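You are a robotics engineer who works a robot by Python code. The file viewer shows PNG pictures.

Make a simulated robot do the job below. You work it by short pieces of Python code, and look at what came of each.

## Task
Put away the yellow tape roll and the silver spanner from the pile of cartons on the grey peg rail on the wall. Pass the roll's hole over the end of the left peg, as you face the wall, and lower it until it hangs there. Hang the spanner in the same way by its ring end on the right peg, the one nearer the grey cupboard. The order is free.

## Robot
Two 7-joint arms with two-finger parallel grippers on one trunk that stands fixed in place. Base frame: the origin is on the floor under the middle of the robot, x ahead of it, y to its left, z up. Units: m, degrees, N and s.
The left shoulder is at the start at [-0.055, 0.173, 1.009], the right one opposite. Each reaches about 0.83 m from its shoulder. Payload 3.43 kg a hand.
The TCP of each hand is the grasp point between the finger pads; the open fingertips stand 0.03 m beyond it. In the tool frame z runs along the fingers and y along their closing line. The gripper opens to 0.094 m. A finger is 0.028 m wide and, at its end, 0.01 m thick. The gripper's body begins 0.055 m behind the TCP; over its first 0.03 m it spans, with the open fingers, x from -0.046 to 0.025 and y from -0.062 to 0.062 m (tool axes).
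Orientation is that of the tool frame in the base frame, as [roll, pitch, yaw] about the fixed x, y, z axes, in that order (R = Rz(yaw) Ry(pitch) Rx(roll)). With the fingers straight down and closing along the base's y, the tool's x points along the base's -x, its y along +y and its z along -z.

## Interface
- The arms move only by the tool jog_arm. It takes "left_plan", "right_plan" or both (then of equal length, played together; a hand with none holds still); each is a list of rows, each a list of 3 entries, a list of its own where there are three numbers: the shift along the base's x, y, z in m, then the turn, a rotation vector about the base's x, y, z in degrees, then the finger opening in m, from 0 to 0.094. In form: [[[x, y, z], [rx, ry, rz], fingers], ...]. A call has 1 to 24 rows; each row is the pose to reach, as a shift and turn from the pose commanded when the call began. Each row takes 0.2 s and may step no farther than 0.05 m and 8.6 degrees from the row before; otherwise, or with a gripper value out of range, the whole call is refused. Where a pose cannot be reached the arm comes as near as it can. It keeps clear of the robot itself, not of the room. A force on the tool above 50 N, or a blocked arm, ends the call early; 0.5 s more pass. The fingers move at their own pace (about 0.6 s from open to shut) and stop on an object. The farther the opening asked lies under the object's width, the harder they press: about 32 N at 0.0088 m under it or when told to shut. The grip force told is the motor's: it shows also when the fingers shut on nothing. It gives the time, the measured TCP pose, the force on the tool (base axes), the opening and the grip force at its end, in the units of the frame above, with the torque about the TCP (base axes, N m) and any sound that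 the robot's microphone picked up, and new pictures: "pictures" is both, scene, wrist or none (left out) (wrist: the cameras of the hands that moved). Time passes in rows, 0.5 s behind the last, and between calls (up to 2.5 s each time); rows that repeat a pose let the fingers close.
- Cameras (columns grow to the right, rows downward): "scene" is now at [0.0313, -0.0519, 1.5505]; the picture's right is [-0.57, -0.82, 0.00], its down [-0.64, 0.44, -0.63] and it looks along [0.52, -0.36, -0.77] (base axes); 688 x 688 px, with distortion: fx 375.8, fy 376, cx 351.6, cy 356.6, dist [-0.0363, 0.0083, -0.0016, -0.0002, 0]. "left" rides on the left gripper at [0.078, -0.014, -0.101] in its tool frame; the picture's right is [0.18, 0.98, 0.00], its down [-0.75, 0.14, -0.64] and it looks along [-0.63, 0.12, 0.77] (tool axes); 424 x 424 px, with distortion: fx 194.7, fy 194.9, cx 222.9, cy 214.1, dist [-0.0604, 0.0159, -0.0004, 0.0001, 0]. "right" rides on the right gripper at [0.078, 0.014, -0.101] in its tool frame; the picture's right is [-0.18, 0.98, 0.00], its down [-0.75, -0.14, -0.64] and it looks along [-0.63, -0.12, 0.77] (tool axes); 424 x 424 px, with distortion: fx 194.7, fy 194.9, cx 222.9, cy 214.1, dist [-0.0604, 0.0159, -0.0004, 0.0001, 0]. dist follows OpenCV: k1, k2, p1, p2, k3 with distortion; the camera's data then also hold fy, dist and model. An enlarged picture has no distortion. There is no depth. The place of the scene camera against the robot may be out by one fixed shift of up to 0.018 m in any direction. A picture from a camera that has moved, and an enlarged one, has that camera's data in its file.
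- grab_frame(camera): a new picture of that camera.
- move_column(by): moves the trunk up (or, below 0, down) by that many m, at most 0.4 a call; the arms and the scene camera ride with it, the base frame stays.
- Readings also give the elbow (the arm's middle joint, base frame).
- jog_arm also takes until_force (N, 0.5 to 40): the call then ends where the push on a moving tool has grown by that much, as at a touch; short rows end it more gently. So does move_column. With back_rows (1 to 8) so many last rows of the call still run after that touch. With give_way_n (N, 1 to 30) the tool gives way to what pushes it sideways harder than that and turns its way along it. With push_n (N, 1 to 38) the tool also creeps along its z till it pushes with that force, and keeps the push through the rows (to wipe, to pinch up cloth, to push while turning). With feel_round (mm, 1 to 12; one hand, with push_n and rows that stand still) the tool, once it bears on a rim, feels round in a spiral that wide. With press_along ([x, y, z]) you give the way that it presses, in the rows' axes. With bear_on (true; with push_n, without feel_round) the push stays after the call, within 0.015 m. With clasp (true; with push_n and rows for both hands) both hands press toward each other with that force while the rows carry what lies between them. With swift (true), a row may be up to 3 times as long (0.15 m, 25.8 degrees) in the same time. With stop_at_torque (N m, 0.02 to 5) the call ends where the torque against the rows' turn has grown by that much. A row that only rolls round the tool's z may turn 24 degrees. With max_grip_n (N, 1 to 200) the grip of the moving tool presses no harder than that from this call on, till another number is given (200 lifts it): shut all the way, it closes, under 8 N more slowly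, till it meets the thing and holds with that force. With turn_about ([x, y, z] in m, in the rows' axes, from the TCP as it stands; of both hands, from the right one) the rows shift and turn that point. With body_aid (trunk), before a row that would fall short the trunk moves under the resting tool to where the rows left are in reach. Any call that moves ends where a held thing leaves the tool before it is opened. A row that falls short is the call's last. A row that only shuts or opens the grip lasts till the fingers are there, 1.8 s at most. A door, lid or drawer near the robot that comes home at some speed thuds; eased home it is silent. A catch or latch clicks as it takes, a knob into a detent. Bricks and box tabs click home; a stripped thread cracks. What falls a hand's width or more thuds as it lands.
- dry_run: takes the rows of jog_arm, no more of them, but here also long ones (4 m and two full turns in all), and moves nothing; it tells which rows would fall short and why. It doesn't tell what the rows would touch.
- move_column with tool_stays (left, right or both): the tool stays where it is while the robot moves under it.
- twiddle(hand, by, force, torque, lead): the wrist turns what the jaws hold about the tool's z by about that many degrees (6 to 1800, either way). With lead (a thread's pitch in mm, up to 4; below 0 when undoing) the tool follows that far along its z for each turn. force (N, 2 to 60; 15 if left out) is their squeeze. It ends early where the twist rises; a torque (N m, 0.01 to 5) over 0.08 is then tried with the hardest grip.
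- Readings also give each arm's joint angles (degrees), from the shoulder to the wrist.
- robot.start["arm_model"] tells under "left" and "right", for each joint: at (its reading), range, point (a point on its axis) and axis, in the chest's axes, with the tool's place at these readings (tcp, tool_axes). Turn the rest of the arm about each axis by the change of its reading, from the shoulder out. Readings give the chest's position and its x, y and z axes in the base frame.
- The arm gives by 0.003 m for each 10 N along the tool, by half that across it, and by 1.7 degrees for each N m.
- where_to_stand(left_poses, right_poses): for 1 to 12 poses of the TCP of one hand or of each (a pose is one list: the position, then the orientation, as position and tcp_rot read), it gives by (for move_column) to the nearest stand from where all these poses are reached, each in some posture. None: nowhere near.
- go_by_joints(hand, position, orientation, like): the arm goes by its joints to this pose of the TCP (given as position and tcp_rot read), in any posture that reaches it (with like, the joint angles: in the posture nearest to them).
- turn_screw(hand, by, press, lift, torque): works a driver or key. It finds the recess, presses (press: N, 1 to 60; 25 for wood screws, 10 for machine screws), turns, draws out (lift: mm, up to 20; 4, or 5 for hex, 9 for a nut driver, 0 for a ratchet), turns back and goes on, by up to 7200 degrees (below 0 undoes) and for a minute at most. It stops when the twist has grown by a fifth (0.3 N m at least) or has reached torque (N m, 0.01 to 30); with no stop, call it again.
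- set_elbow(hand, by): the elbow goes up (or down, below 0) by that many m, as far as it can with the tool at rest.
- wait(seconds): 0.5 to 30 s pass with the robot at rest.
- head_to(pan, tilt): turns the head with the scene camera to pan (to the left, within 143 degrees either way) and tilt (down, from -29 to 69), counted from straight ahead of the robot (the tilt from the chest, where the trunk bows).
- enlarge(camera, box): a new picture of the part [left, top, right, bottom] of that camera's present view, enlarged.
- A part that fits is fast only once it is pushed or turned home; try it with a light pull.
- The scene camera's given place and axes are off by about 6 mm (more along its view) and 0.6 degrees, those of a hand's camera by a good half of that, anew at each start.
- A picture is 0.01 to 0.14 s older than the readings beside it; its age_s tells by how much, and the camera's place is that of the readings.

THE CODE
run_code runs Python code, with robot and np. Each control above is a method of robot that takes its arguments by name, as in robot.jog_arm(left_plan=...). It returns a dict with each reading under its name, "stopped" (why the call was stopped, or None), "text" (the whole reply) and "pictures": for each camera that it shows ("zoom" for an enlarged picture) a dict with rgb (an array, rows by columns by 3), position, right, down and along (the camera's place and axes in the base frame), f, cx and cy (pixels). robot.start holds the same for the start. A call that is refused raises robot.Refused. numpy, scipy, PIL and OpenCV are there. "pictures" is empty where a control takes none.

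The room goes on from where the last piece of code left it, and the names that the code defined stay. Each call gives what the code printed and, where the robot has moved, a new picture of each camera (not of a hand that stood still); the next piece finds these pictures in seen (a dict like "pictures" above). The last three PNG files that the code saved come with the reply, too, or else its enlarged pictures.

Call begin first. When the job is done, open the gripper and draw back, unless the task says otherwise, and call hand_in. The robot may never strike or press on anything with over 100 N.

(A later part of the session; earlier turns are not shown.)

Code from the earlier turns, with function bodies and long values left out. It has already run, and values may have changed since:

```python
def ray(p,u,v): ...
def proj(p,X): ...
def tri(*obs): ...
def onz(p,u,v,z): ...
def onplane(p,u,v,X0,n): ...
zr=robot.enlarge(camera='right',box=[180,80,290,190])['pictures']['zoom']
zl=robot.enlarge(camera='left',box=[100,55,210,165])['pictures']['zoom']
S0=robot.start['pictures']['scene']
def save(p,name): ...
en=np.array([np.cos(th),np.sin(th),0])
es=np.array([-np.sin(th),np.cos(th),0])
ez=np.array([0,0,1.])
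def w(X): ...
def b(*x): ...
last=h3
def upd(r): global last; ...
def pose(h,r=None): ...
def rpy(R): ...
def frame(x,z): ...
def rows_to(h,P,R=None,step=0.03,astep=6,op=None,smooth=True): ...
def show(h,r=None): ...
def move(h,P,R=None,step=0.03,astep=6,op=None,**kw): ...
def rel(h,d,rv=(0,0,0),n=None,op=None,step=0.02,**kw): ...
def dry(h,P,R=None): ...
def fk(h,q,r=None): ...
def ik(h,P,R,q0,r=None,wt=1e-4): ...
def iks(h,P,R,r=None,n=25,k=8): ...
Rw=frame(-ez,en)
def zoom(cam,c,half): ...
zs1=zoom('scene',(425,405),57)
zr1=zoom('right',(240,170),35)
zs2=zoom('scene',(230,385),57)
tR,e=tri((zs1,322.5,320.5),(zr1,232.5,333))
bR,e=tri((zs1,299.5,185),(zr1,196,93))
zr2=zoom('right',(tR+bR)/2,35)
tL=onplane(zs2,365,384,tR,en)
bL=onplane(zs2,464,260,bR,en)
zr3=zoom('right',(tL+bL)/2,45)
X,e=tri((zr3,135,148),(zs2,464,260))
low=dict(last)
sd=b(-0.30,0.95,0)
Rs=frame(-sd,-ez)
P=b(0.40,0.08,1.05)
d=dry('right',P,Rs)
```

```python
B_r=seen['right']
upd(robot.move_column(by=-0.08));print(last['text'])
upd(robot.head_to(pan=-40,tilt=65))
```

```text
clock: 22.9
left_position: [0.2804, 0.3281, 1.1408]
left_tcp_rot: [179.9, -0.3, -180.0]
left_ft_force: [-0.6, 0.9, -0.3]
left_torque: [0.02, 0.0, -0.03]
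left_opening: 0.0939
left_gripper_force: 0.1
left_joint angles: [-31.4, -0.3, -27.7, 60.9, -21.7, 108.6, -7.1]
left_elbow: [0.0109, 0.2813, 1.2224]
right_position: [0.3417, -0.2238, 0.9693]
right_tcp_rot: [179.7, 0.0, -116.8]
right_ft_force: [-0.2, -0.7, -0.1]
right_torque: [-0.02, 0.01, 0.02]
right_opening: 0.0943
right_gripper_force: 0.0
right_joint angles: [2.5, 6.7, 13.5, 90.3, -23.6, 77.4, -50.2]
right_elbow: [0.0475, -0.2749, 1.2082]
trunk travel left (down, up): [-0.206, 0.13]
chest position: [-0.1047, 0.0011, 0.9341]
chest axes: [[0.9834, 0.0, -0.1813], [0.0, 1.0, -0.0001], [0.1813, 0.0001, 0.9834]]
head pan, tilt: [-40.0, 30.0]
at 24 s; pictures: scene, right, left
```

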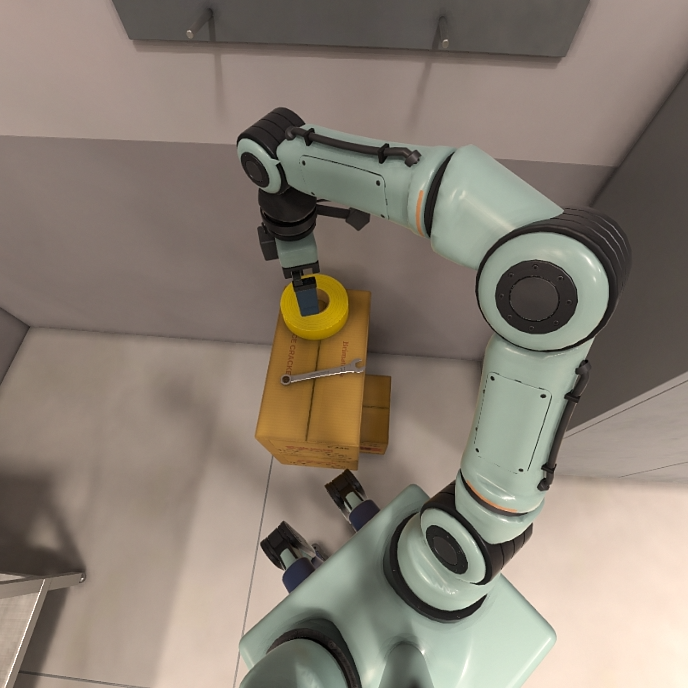

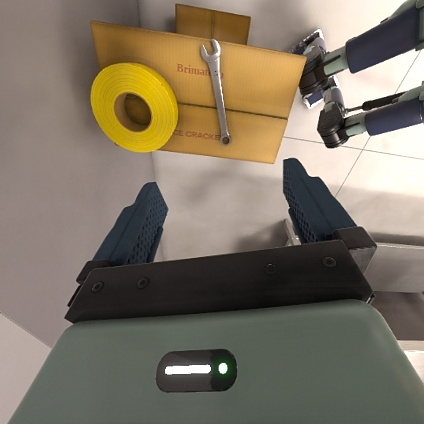

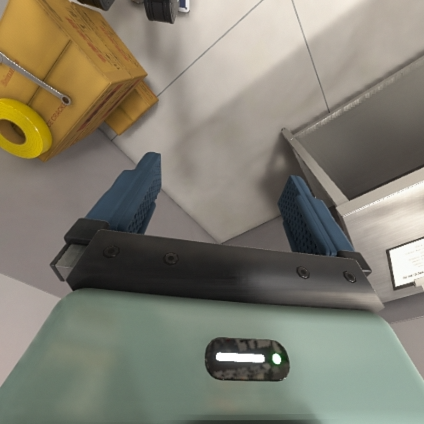

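```python
C_s=seen['scene'];C_r=seen['right'];C_l=seen['left']
zk1=zoom('scene',(330,490),80)
zk2=zoom('right',(310,95),55)
zk3=zoom('left',(125,55),55)
```

```text
at 24 s; pictures: 038_zoom.png, 039_zoom.png, 040_zoom.png
```

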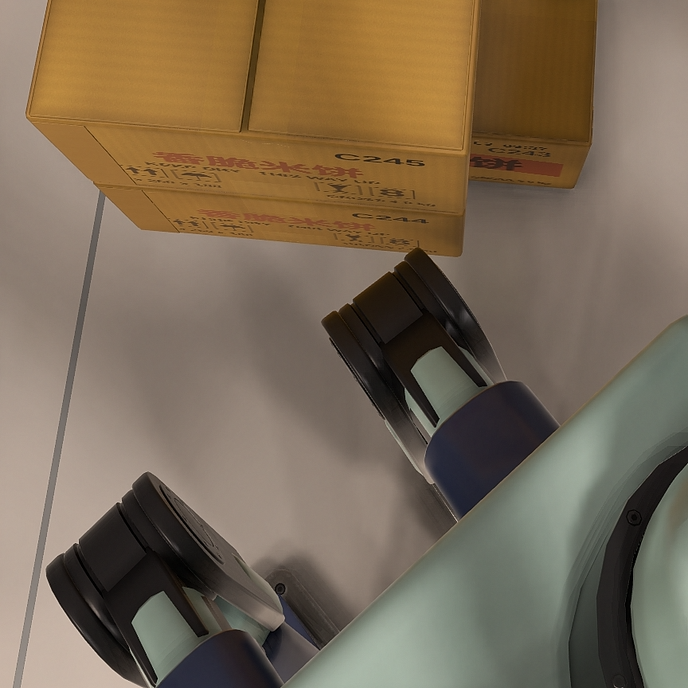

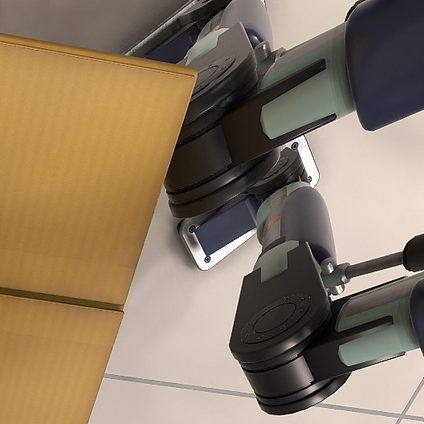

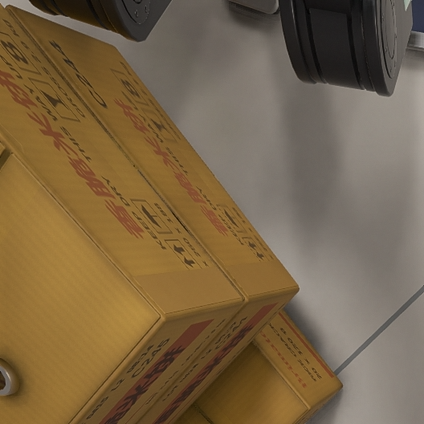

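```python
print('green tip R',tri((zk1,426,354),(zk2,261,122)))
print('green tip L',tri((zk1,147,598),(zk2,339,356)))
print('carton top near right',tri((zk1,471,149),(zk2,198,72)))
print('seam',tri((zk1,245,132),(zk2,125,307)))
print('carton top near left',tri((zk1,26,116),(zk3,163,318)))
print('carton mid near left',tri((zk1,95,184),(zk3,246,300)))
print('carton bottom near left',tri((zk1,143,229),(zk3,299,288)))
for z in (0.3,0.35,0.4):
    print(z,'now',onz(zk1,418,249,z),w(onz(zk1,418,249,z)),onz(zk1,328,314,z),'start',onz(S0,362,607,z+0.03),onz(S0,337,623,z+0.03))
```

```text
green tip R (array([ 0.086 , -0.0969,  0.4187]), array([0.002, 0.002]))
green tip L (array([0.0875, 0.1107, 0.4244]), array([0.0021, 0.0021]))
carton top near right (array([ 0.1459, -0.1798,  0.5419]), array([0.0031, 0.0031]))
seam (array([ 0.2353, -0.0883,  0.5437]), array([0.0018, 0.0018]))
carton top near left (array([ 0.3154, -0.0006,  0.5683]), array([0.0018, 0.0018]))
carton mid near left (array([ 0.314 , -0.0014,  0.3818]), array([0.0039, 0.0039]))
carton bottom near left (array([ 0.3134, -0.0028,  0.2016]), array([0.0047, 0.0047]))
0.3 now [ 0.15   -0.1448  0.3   ] [0.2085 0.0026 0.3   ] [ 0.1566 -0.0693  0.3   ] start [ 0.1066 -0.1386  0.33  ] [ 0.1147 -0.0618  0.33  ]
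0.35 now [ 0.144  -0.1405  0.35  ] [0.2012 0.0015 0.35  ] [ 0.1503 -0.0683  0.35  ] start [ 0.1036 -0.135   0.38  ] [ 0.1113 -0.0614  0.38  ]
0.4 now [ 0.138  -0.1361  0.4   ] [0.1938 0.0003 0.4   ] [ 0.144  -0.0673  0.4   ] start [ 0.1005 -0.1315  0.43  ] [ 0.1079 -0.061   0.43  ]
at 24 s; pictures: none, as the robot has not moved
```

```python
P=b(0.402,0.108,0.70)
d=dry('right',P,Rs)
if 'every row' in d['text']:
    move('right',P,Rs,step=0.02,astep=5)
    print(last['chest position'])
    zq1=zoom('right',b(0.41,0.085,0.545),100)
```

```text
every row is in reach
right stop: None | wall [0.4014 0.1088 0.7026] x [ 0.297 -0.955  0.009] z [ 0.006 -0.007 -1.   ] 
   F [-0.1  0.6 -0.3] T [-0.03  0.01  0.02] op 0.0943 gf 0.1 q [4.9, 32.1, 4.7, 103.8, -37.4, 38.7, -37.1] elb [ 0.309 -0.078  1.12 ]
    ["right joints allow a turn about the tool's z of: [290.0, -150.0]"]
[-0.1049, 0.001, 0.934]
at 28 s; pictures: scene, right, 044_zoom.png
```

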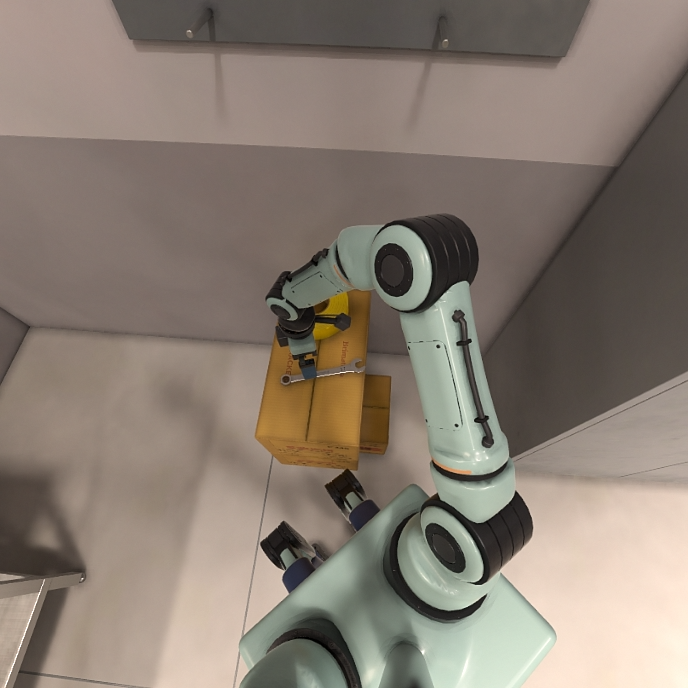

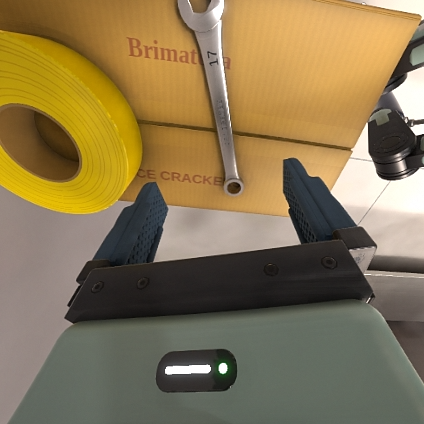

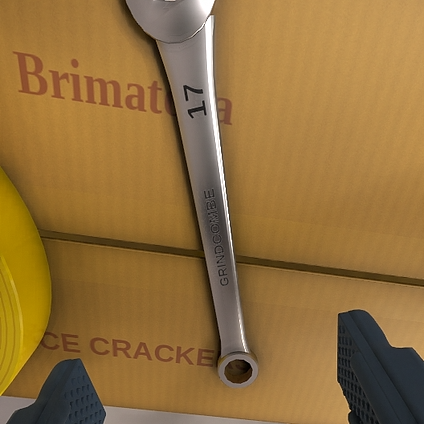

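```python
D_r=seen['right']
zq2=zoom('right',(230,170),35)
move('right',b(0.33,0.17,0.68),Rs,step=0.02)
zq3=zoom('right',b(0.39,0.15,0.545),45)
zq4=zoom('right',b(0.41,0.09,0.545),100)
```

```text
right stop: None | wall [0.3284 0.1698 0.6793] x [ 0.299 -0.954 -0.002] z [ 0.004  0.003 -1.   ] 
   F [-1.1  0.3  0.1] T [0.01 0.01 0.01] op 0.0943 gf 0.1 q [-7.8, 38.8, 2.0, 104.9, -41.3, 35.5, -21.3] elb [ 0.292 -0.026  1.111]
    ["right joints allow a turn about the tool's z of: [280.0, -170.0]"]
at 29 s; pictures: scene, right, 046_zoom.png, 049_zoom.png, 051_zoom.png
```

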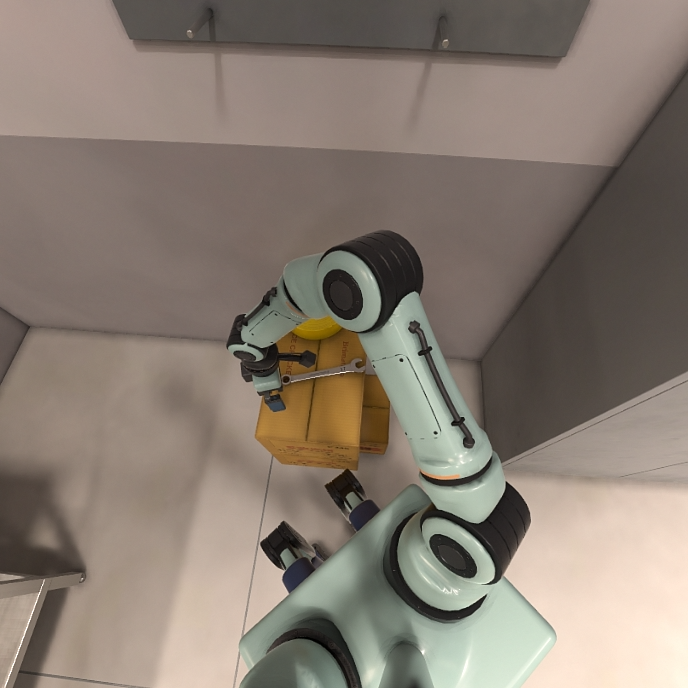

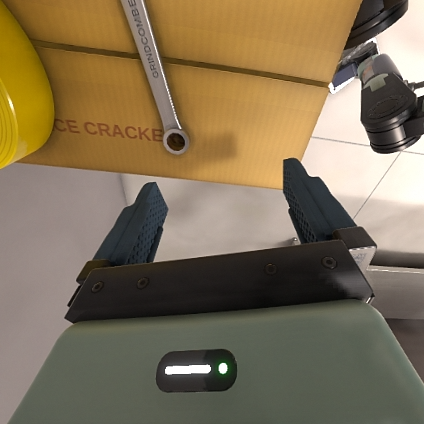

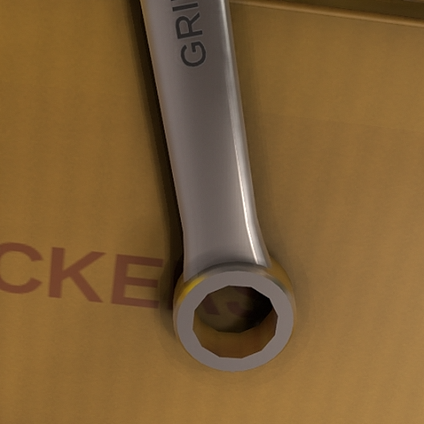

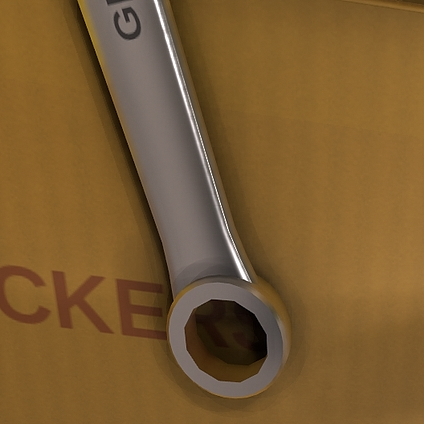

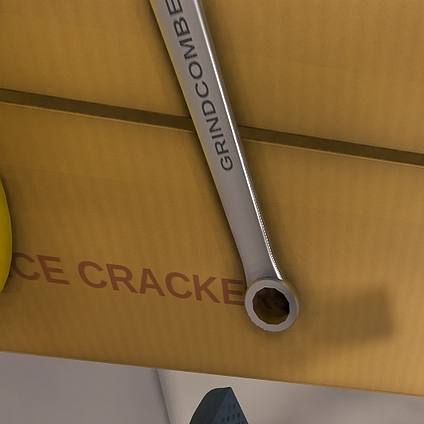

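```python
ringc,e=tri((zq2,235.5,322),(zq3,225.5,340));print('ring',w(ringc),e)
G,e=tri((zq2,193,53),(zq3,128,24));print('G',w(G),e)
K,e=tri((zq2,69,277),(zq3,80,307));print('K on carton',w(K),e)
K2,e=tri((zq2,115,257),(zq3,117,281));print('E on carton',w(K2),e)
E,e=tri((zq1,210,194),(zq4,172,6));print('E end',w(E),e)
X,e=tri((zq1,196.5,101),(zr,185,134),(zl,216,102));print('17',w(X),e)
for p,pts in [(zq2,[(194,321),(277,323)]),(zq3,[(184,335),(267,345)]),(zq3,[(167,335),(283,345)])]:
    A=[onz(p,*q,ringc[2]) for q in pts];print('dia',np.linalg.norm(A[0]-A[1]))
for p,pts in [(zq2,[(150,50),(236,50)]),(zq2,[(173,180),(251,170)]),(zq1,[(186,170),(225,166)]),(zq1,[(172,100),(215,96)]),(zq4,[(160,30),(205,20)])]:
    A=[onz(p,*q,G[2]-0.002) for q in pts];print('w',np.linalg.norm(A[0]-A[1]),w((A[0]+A[1])/2))
print('17',w(onz(zq1,196.5,101,G[2])))
print('open',w(onz(D_r,200,8,G[2])))
```

```text
ring [0.3822 0.1679 0.5764] [0.0001 0.0001]
G [0.3995 0.1105 0.5715] [0.0002 0.0002]
K on carton [0.421  0.1703 0.56  ] [0.0001 0.0001]
E on carton [0.4106 0.1625 0.5621] [0.0001 0.0001]
E end [0.4129 0.0668 0.5736] [0.0005 0.0005]
17 [0.4242 0.0294 0.5585] [0.0016 0.003  0.0025]
dia 0.018846309121811095
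dia 0.01917270315162766
dia 0.02684651813166548
w 0.017124261761684276 [0.3994 0.1105 0.5695]
w 0.016770942500226895 [0.3919 0.1363 0.5695]
w 0.01969847055205365 [0.4162 0.056  0.5695]
w 0.019814571185227007 [0.4243 0.0298 0.5695]
w 0.017487842850675974 [0.4119 0.071  0.5695]
17 [0.4228 0.0307 0.5715]
open [ 0.4372 -0.0023  0.5715]
at 29 s; pictures: none, as the robot has not moved
```

```python
sd=b(-0.292,0.9565,0);sd/=np.linalg.norm(sd)
Rs=frame(-sd,-ez)
Pg=ringc-0.065*sd;Pg[2]=0.625
move('right',Pg+[0,0,0.04],Rs,step=0.02,op=0.05)
move('right',Pg,Rs,step=0.01)
zq5=zoom('right',(225,190),70)
p,R=pose('right');print(R.inv().apply(ringc-p))
```

```text
right stop: None | wall [0.402  0.1057 0.6643] x [ 0.297 -0.955 -0.005] z [-0.005  0.004 -1.   ] 
   F [-0.4  0.7 -0.5] T [-0.01  0.01  0.  ] op 0.0505 gf 0.1 q [6.0, 36.9, 3.4, 103.0, -39.1, 34.2, -36.3] elb [ 0.32  -0.064  1.101]
    ["right joints allow a turn about the tool's z of: [290.0, -150.0]"]
right stop: None | wall [0.4018 0.1047 0.6256] x [ 0.289 -0.957 -0.003] z [-0.004  0.002 -1.   ] 
   F [-0.1  0.2  0. ] T [ 0.    0.03 -0.04] op 0.0505 gf 0.1 q [5.8, 42.4, 1.1, 101.3, -41.1, 30.0, -34.1] elb [ 0.329 -0.052  1.074]
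    ["right joints allow a turn about the tool's z of: [290.0, -160.0]"]
[-0.066   0.0002  0.0495]
at 32 s; pictures: scene, right, 055_zoom.png
```

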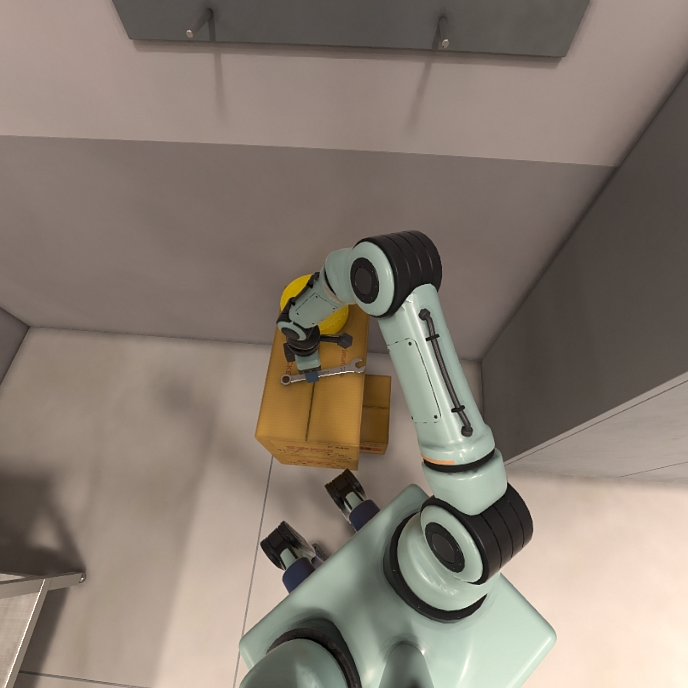

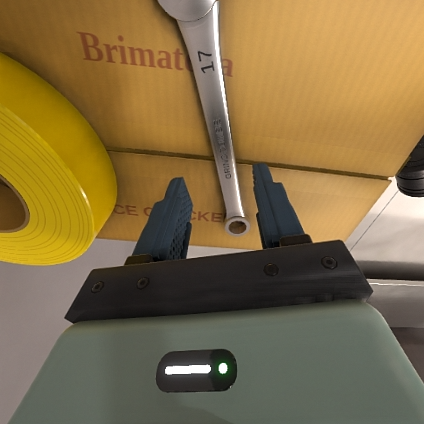

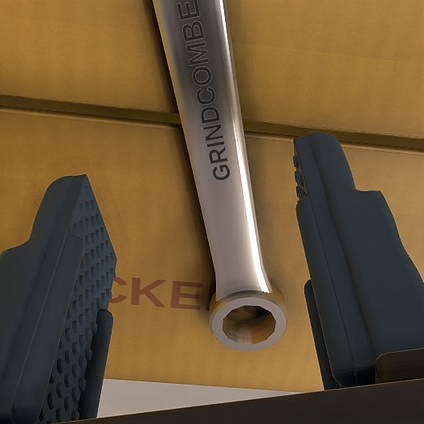

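```python
p,R=pose('right');zt=R.as_matrix()[:,2]
for q in [(87,175),(294,137),(115,250)]:
    print(R.inv().apply(onplane(zq5,*q,p+0.03*zt,zt)-p))
X,e=tri((zq2,235.5,322),(zq3,225.5,340),(zq5,249,324));print('ring',w(X),e,R.inv().apply(X-p))
X,e=tri((zq2,193,53),(zq3,128,24),(zq5,221,172));print('G',w(X),e,R.inv().apply(X-p))
X,e=tri((zq1,210,194),(zq4,172,6),(zq5,188,10));print('E',w(X),e,R.inv().apply(X-p))
X,e=tri((zq2,69,277),(zq3,80,307),(zq5,150,295));print('K',w(X),e,R.inv().apply(X-p))
```

```text
[ 0.0121 -0.0293  0.03  ]
[0.0128 0.0229 0.03  ]
[-0.0118 -0.0289  0.03  ]
ring [0.3816 0.1675 0.5765] [0.0006 0.0008 0.0014] [-0.0658  0.001   0.0494]
G [0.3988 0.11   0.5727] [0.0007 0.0007 0.0013] [-0.0058  0.0011  0.0529]
E [0.4123 0.0665 0.574 ] [0.0004 0.001  0.0012] [0.0398 0.0008 0.0514]
K [0.4189 0.1683 0.5638] [0.0019 0.0009 0.0025] [-0.0558 -0.0351  0.0619]
at 32 s; pictures: none, as the robot has not moved
```

```python
rel('right',R.apply([0,0.004,0])+[0,0,-0.015],n=3,op=0.04)
r=rel('right',[0,0,-0.035],n=14,until_force=3)
zq6=zoom('right',(225,200),70)
```

```text
right stop: None | wall [0.3985 0.1036 0.6103] x [ 0.289 -0.957 -0.003] z [-0.004  0.002 -1.   ] 
   F [-0.1  0.2  0.6] T [-0.   -0.01  0.01] op 0.0404 gf 0.1 q [5.5, 44.2, -0.1, 101.4, -42.0, 28.0, -33.0] elb [ 0.332 -0.048  1.067]
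    ["right joints allow a turn about the tool's z of: [290.0, -160.0]"]
right stop: stopped in row 8 (right hand): the force on the tool changed by as much as was asked; the commanded pose now lies on the row's line, as far along as the tool got | wall [0.3982 0.1033 0.5931] x [ 0.289 -0.957 -0.002] z [-0.002  0.001 -1.   ] 
   F [ 0.2 -0.1  1.1] T [ 0.    0.   -0.03] op 0.0404 gf 0.0 q [5.5, 46.7, -1.0, 100.2, -42.7, 26.5, -32.5] elb [ 0.333 -0.04   1.053]
    ["right joints allow a turn about the tool's z of: [290.0, -160.0]", "stopped in row 8 (right hand): the force on the tool changed by as much as was asked; the commanded pose now lies on the row's line, as far along as the tool got"]
at 35 s; pictures: scene, right, 059_zoom.png
```

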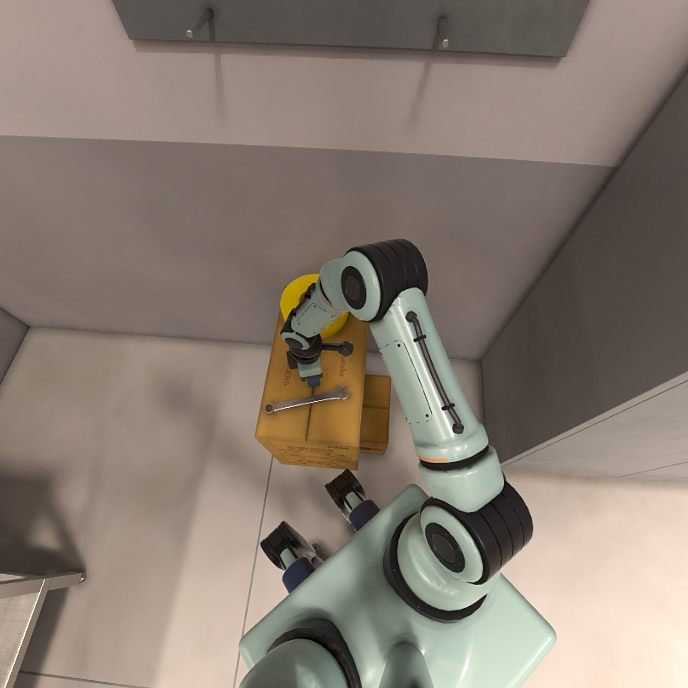

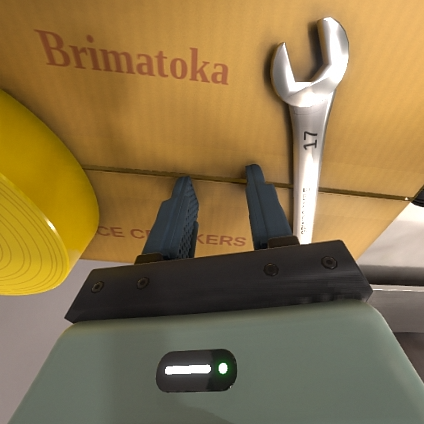

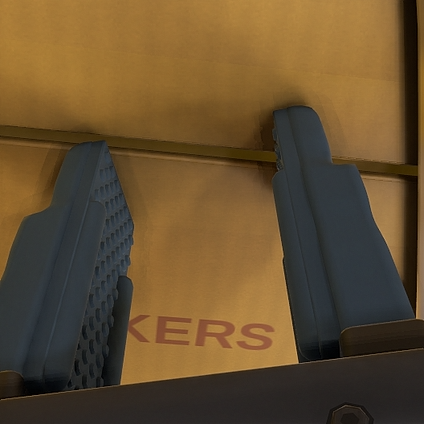

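```python
E_r=seen['right'];E_s=seen['scene']
ztouch=pose('right')[0][2]
rel('right',[0,0,0.07],n=5)
print(w(onz(E_s,268.5,409,0.56)),w(onz(C_s,286,380,0.56)))
print('17',w(onz(E_r,311,140,0.572)))
move('right',b(0.335,0.14,0.68),Rs,step=0.015)
zq7=zoom('right',(215,120),110)
```

```text
right stop: None | wall [0.4001 0.1014 0.6643] x [ 0.289 -0.957 -0.003] z [-0.003  0.003 -1.   ] 
   F [ 0.3 -0.   0.6] T [-0.01  0.03  0.  ] op 0.0404 gf 0.0 q [5.6, 36.4, 2.7, 104.1, -39.1, 33.5, -35.6] elb [ 0.319 -0.07   1.102]
    ["right joints allow a turn about the tool's z of: [290.0, -150.0]"]
[0.2962 0.2017 0.56  ] [0.3758 0.1706 0.56  ]
17 [0.3486 0.0597 0.572 ]
right stop: None | wall [0.3327 0.1424 0.681 ] x [ 0.291 -0.957  0.007] z [-0.001 -0.008 -1.   ] 
   F [-0.3  0.1 -0.6] T [-0.03  0.01 -0.01] op 0.0404 gf 0.1 q [-6.3, 36.1, 0.7, 108.9, -41.2, 33.8, -22.6] elb [ 0.291 -0.039  1.12 ]
    ["right joints allow a turn about the tool's z of: [280.0, -170.0]"]
at 38 s; pictures: scene, right, 063_zoom.png
```

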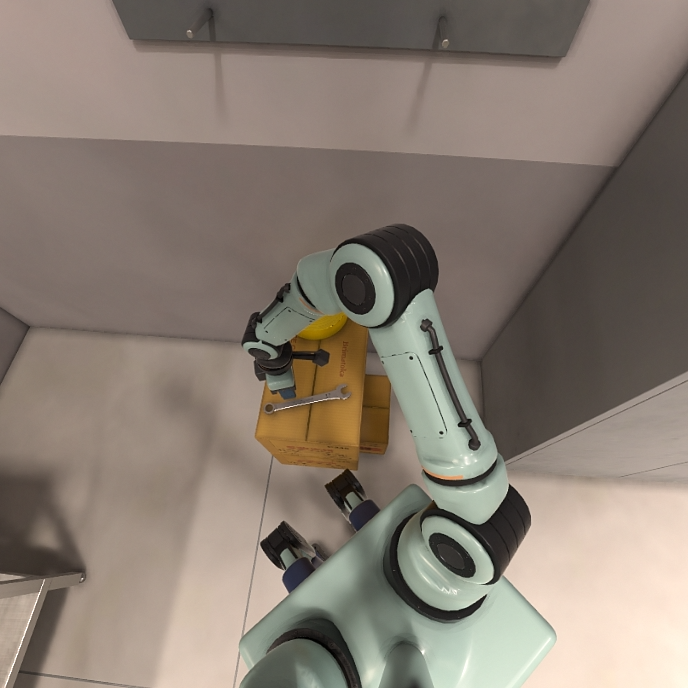

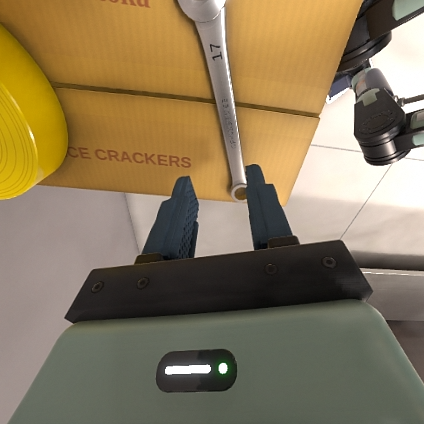

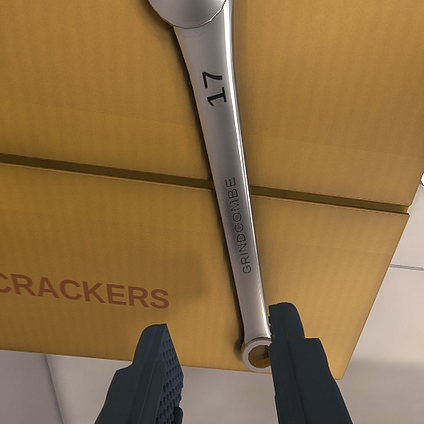

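```python
ringc=onz(zq7,260,356,0.5765);s17=onz(zq7,215,88,0.573)
sd=ringc-s17;sd[2]=0;sd/=np.linalg.norm(sd);print(w(ringc),w(s17),w(sd))
Rs=frame(-sd,-ez)
Pg=ringc-0.066*sd+Rs.apply([0,0.003,0]);Pg[2]=0.625
move('right',Pg+[0,0,0.03],Rs,step=0.01)
move('right',Pg,Rs,step=0.01)
zq5=zoom('right',(225,190),70)
p,R=pose('right');print(R.inv().apply(ringc-p))
```

```text
[0.3058 0.1956 0.5765] [0.3486 0.0601 0.573 ] [-0.3014  0.9535  0.    ]
right stop: None | wall [0.3233 0.1331 0.6523] x [ 0.306 -0.952  0.   ] z [ 0.007  0.002 -1.   ] 
   F [-0.4  0.3  1.3] T [0.01 0.03 0.01] op 0.0404 gf 0.2 q [-7.8, 38.4, -2.7, 112.1, -45.2, 27.6, -19.0] elb [ 0.29  -0.027  1.11 ]
    ["right joints allow a turn about the tool's z of: [280.0, -170.0]"]
right stop: None | wall [0.3233 0.1303 0.6245] x [ 0.297 -0.955 -0.003] z [-0.003  0.003 -1.   ] 
   F [ 0.9 -0.2  0.7] T [-0.02 -0.01  0.03] op 0.0404 gf 0.0 q [-7.3, 42.6, -4.4, 110.9, -46.5, 24.2, -17.6] elb [ 0.299 -0.017  1.09 ]
    ["right joints allow a turn about the tool's z of: [290.0, -170.0]"]
[-0.0674 -0.0028  0.0482]
at 40 s; pictures: scene, right, 067_zoom.png
```

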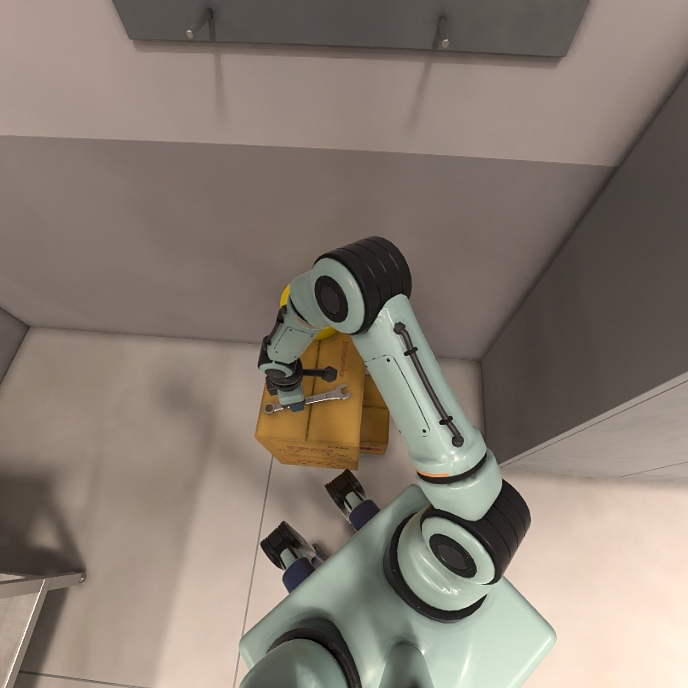

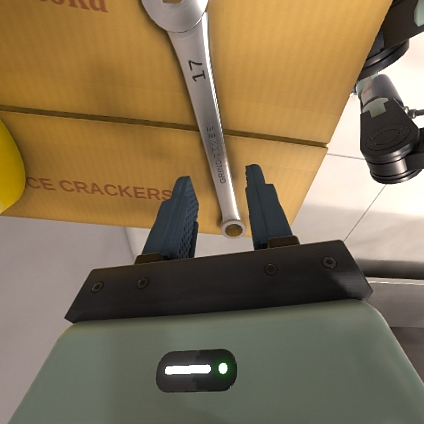

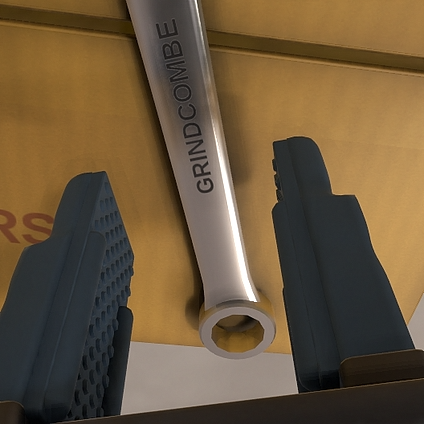

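```python
p,R=pose('right')
for q,z in [((237,332),.5765),((205,185),.573),((168,27),.573)]:
    print(R.inv().apply(onz(zq5,*q,z)-p))
r=rel('right',[0,0,ztouch+0.0008-p[2]],n=10,until_force=3)
zq6=zoom('right',(225,200),70)
```

```text
[-0.0661 -0.0012  0.0482]
[-0.0071 -0.0017  0.0515]
[ 0.0385 -0.0024  0.0514]
right stop: None | wall [0.3232 0.1299 0.5967] x [ 0.297 -0.955 -0.003] z [-0.003  0.003 -1.   ] 
   F [ 0.6  0.2 -0.1] T [-0.01 -0.01 -0.03] op 0.0404 gf 0.0 q [-7.6, 47.3, -6.5, 108.9, -48.1, 20.9, -16.0] elb [0.299 0.002 1.071]
    ["right joints allow a turn about the tool's z of: [290.0, -170.0]"]
at 42 s; pictures: scene, right, 070_zoom.png
```

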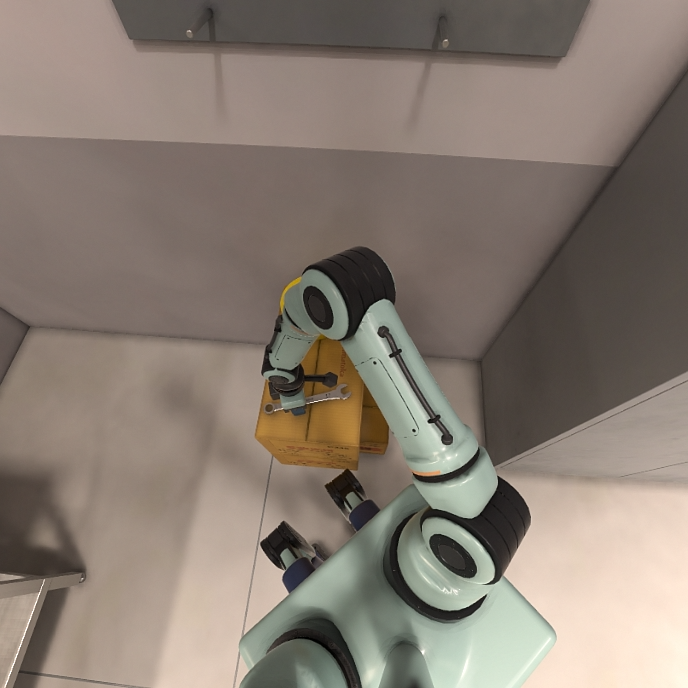

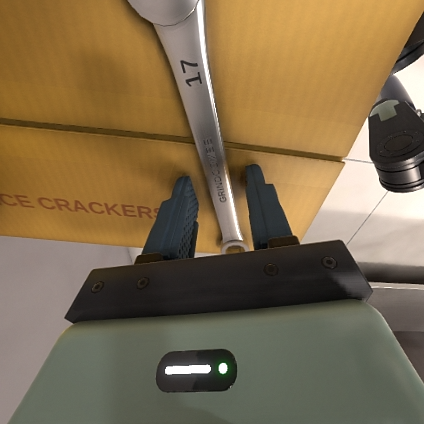

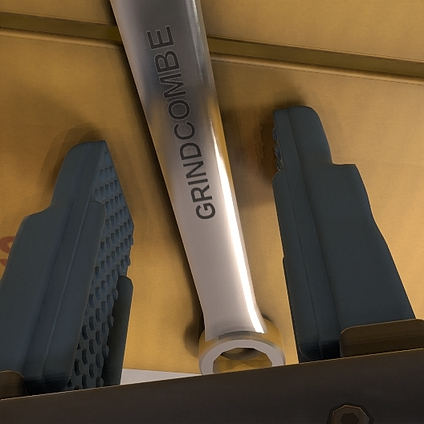

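```python
r=rel('right',[0,0,-0.003],n=3,until_force=3)
r=rel('right',[0,0,0],n=6,op=0.0,max_grip_n=45)
zq6=zoom('right',(225,200),70)
```

```text
right stop: stopped in row 3 (right hand): the force on the tool changed by as much as was asked; the commanded pose now lies on the row's line, as far along as the tool got | wall [0.3234 0.1284 0.5941] x [ 0.297 -0.955 -0.002] z [-0.002  0.001 -1.   ] 
   F [ 0.5 -0.8  1. ] T [-0.01  0.01  0.01] op 0.0404 gf 0.1 q [-7.5, 47.5, -6.6, 108.8, -48.2, 20.7, -16.1] elb [0.298 0.001 1.069]
    ["right joints allow a turn about the tool's z of: [290.0, -170.0]", "stopped in row 3 (right hand): the force on the tool changed by as much as was asked; the commanded pose now lies on the row's line, as far along as the tool got"]
right stop: None | wall [0.3235 0.1283 0.5941] x [ 0.297 -0.955 -0.002] z [-0.002  0.001 -1.   ] 
   F [ 1.4 -0.3  0.2] T [-0.06 -0.01  0.08] op 0.0166 gf 31.6 q [-7.5, 47.5, -6.7, 108.8, -48.2, 20.7, -16.1] elb [0.298 0.001 1.069]
    ["right joints allow a turn about the tool's z of: [290.0, -170.0]"]
at 45 s; pictures: scene, right, 074_zoom.png
```

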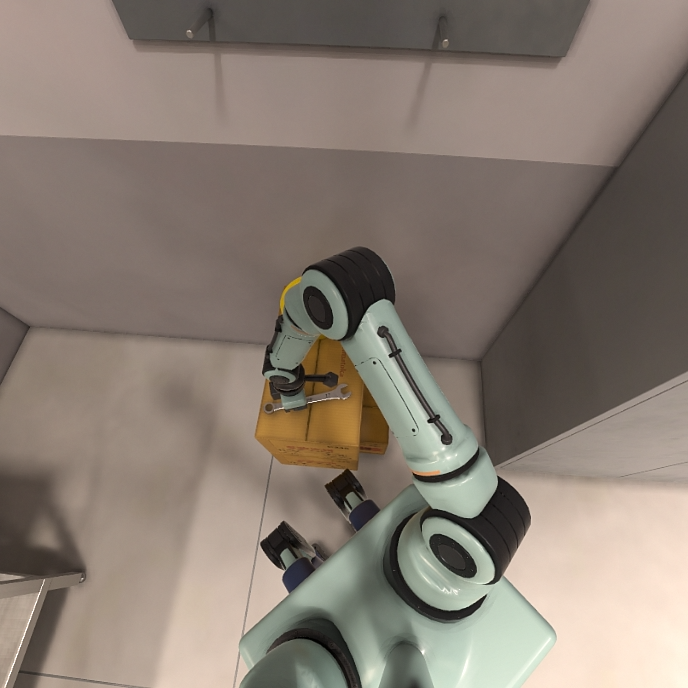

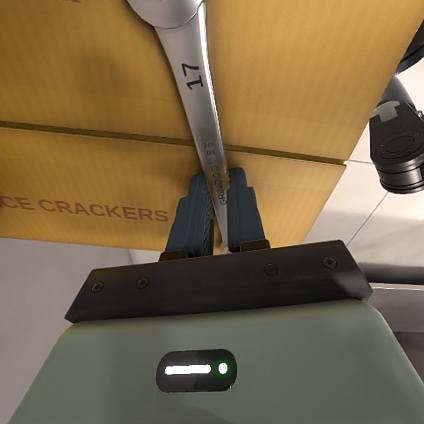

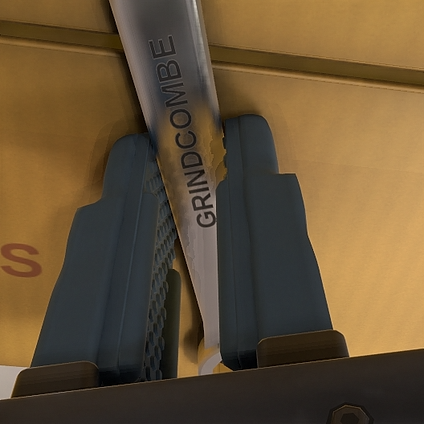

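```python
F_r=seen['right'];Pgrasp,Rgrasp=pose('right')
r=rel('right',[0,0,0.02],n=8)
upd(robot.wait(seconds=1.5));show('right')
zq8=zoom('right',(225,200),70)
```

```text
right stop: None | wall [0.3245 0.1292 0.614 ] x [ 0.296 -0.955 -0.003] z [-0.001  0.003 -1.   ] 
   F [-0.9 -1.3 -1.1] T [ 0.03  0.01 -0.02] op 0.0166 gf 31.8 q [-7.2, 44.2, -5.2, 110.1, -47.0, 22.9, -17.4] elb [ 0.3   -0.011  1.082]
    ["right joints allow a turn about the tool's z of: [290.0, -170.0]"]
right stop: None | wall [0.3243 0.1292 0.6139] x [ 0.297 -0.955 -0.005] z [-0.005  0.004 -1.   ] 
   F [ 0.5  0.2 -1.4] T [ 0.07 -0.   -0.01] op 0.0166 gf 32.3 q [-7.2, 44.2, -5.2, 110.1, -47.0, 22.9, -17.4] elb [ 0.299 -0.012  1.083]
at 49 s; pictures: scene, right, 078_zoom.png
```

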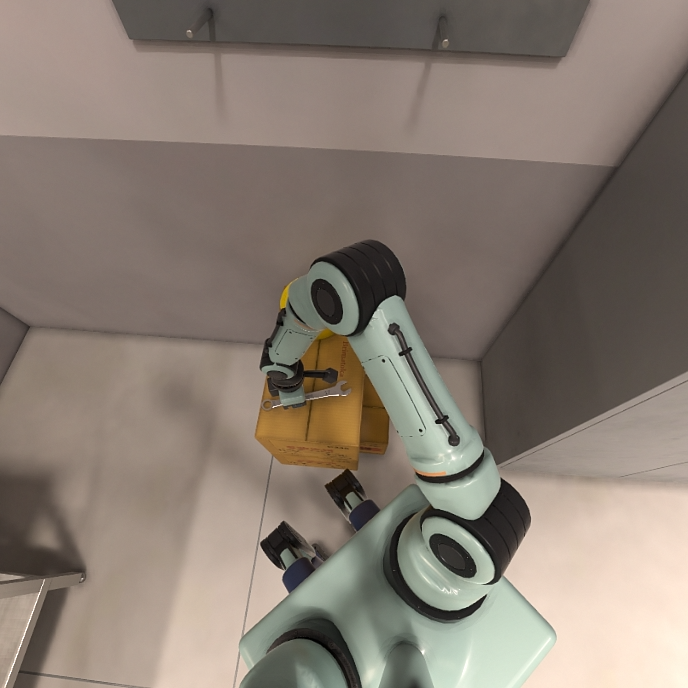

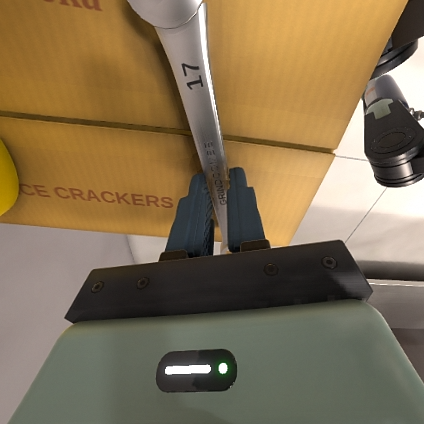

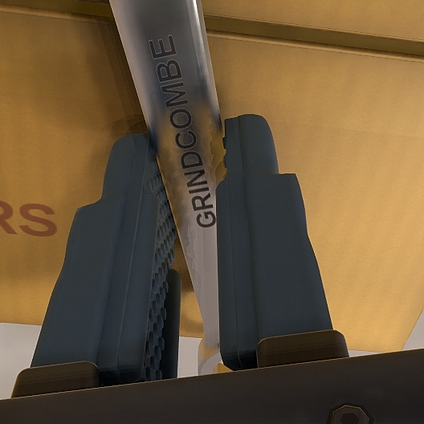

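```python
move('right',b(0.34,0.12,0.72),None,step=0.012)
move('right',b(0.44,0.04,0.88),frame(-en*0.3-es,-ez),step=0.015,astep=4)
Rh=frame(-ez-en,en-ez)
d=dry('right',b(0.50,-0.05,1.0),Rh)
if 'every row' in d['text']:
    move('right',b(0.50,-0.05,1.0),Rh,step=0.015,astep=4)
```

```text
right stop: None | wall [0.338  0.1199 0.7211] x [ 0.297 -0.955 -0.005] z [-0.005  0.004 -1.   ] 
   F [-0.3  0.  -1.3] T [0.   0.03 0.  ] op 0.0166 gf 31.7 q [-4.2, 28.1, 2.5, 112.9, -38.5, 36.5, -27.3] elb [ 0.283 -0.072  1.148]
    ["right joints allow a turn about the tool's z of: [280.0, -160.0]"]
right stop: None | wall [0.4394 0.0399 0.8793] x [-0.287 -0.958  0.   ] z [-0.003  0.001 -1.   ] 
   F [-0.1 -0.4 -0.7] T [ 0.03 -0.   -0.01] op 0.0166 gf 32.5 q [3.3, 9.7, -0.1, 98.6, -21.6, 61.4, -25.2] elb [ 0.247 -0.157  1.198]
    ["right joints allow a turn about the tool's z of: [200.0, -150.0]"]
every row is in reach
right stop: None | wall [ 0.5023 -0.0474  1.0003] x [-0.707 -0.001 -0.707] z [ 0.707 -0.001 -0.707] 
   F [ 0.8 -0.1 -1.6] T [ 0.01 -0.01 -0.02] op 0.0166 gf 31.9 q [15.8, -14.8, 10.1, 117.5, -66.2, 39.8, 74.2] elb [ 0.141 -0.233  1.239]
    ["right joints allow a turn about the tool's z of: [100.0, -250.0]"]
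at 59 s; pictures: scene, right
```

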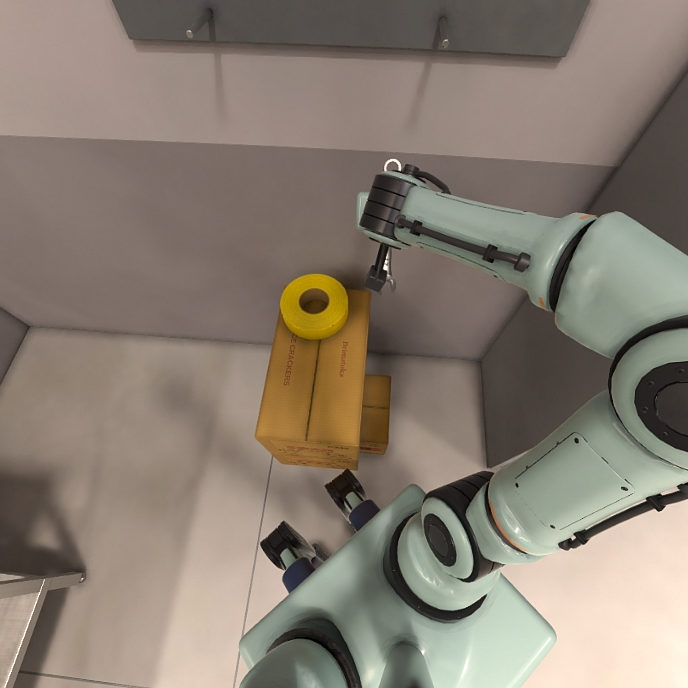

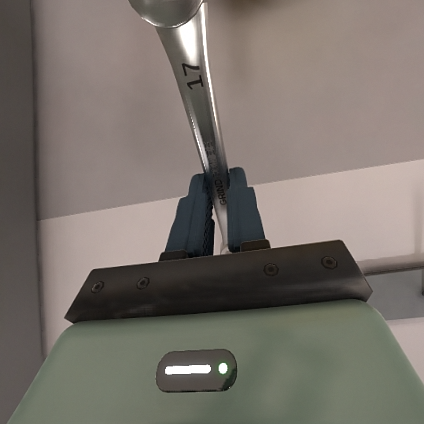

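```python
def pitchR(a): # fingers pointing at the wall, a degrees below level, camera beneath
    a=np.radians(a);return frame(-ez*np.cos(a)-en*np.sin(a),en*np.cos(a)-ez*np.sin(a))
for P,a in [(b(0.525,-0.07,1.035),30),(b(0.545,-0.09,1.07),15),(b(0.56,-0.105,1.105),2)]:
    d=dry('right',P,pitchR(a))
    if 'every row' not in d['text']: break
    r=move('right',P,pitchR(a),step=0.01,astep=3)
    if r['stopped'] or w(r['right_elbow'])[1]<-0.36: break
upd(robot.head_to(pan=-50,tilt=30));
```

```text
every row is in reach
right stop: None | wall [ 0.5243 -0.0702  1.0353] x [-0.5   -0.003 -0.866] z [ 0.866  0.001 -0.5  ] 
   F [ 0.1 -1.2 -1.4] T [0.01 0.02 0.01] op 0.0166 gf 31.8 q [21.2, -18.4, 11.3, 121.9, -91.6, 33.8, 94.7] elb [ 0.119 -0.238  1.245]
    ["right joints allow a turn about the tool's z of: [70.0, -260.0]"]
every row is in reach
right stop: None | wall [ 0.5458 -0.09    1.0692] x [-0.26   0.004 -0.965] z [ 0.965 -0.005 -0.26 ] 
   F [ 0.6  0.1 -2.2] T [-0.01  0.01  0.01] op 0.0166 gf 32.1 q [20.8, -19.0, 7.1, 124.6, -122.8, 36.2, 120.8] elb [ 0.117 -0.241  1.242]
    ["right joints allow a turn about the tool's z of: [60.0, -350.0]"]
every row is in reach
right stop: None | wall [ 0.5583 -0.1062  1.1048] x [-0.036  0.003 -0.999] z [ 0.999 -0.002 -0.037] 
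   F [ 0.2  0.8 -1.3] T [ 0.04 -0.01 -0.01] op 0.0166 gf 32.0 q [17.3, -18.9, 0.5, 125.8, -144.8, 43.6, 137.1] elb [ 0.121 -0.248  1.24 ]
    ["right joints allow a turn about the tool's z of: [40.0, -340.0]"]
at 66 s; pictures: scene, right
```

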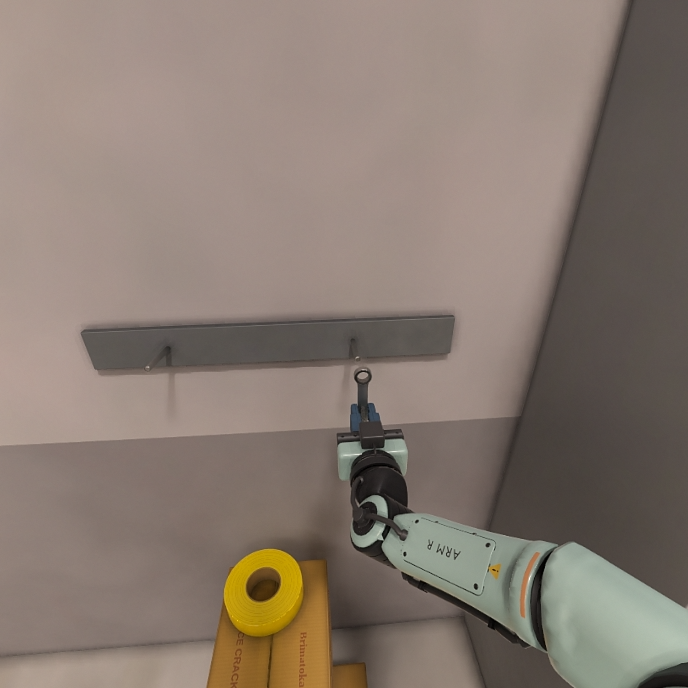

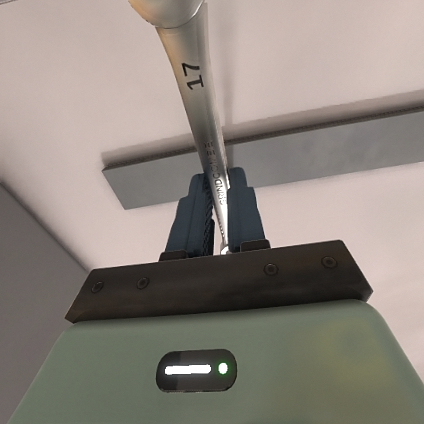

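```python
PL=b(0.33,0.22,1.16);RL=frame(b(-1,-1,0),b(0.55,-0.83,0))
d=dry('left',PL,RL)
if 'every row' in d['text']:
    move('left',PL,RL,step=0.02,astep=5)
    c=b(0.62,-0.105,1.17)
    za=zoom('left',c,35);zb=zoom('scene',c,57)
```

```text
every row is in reach
left stop: None | wall [0.3307 0.2219 1.1588] x [-0.834 -0.552  0.005] z [ 0.552 -0.834  0.002] 
   F [ 0.3  1.  -0.1] T [-0.   -0.01  0.  ] op 0.0939 gf 0.1 q [-25.6, 28.0, -11.5, 66.2, 74.0, 85.6, -8.3] elb [-0.042  0.24   1.17 ]
    ["left joints allow a turn about the tool's z of: [160.0, -180.0]"]
at 70 s; pictures: scene, left, 096_zoom.png, 098_zoom.png
```

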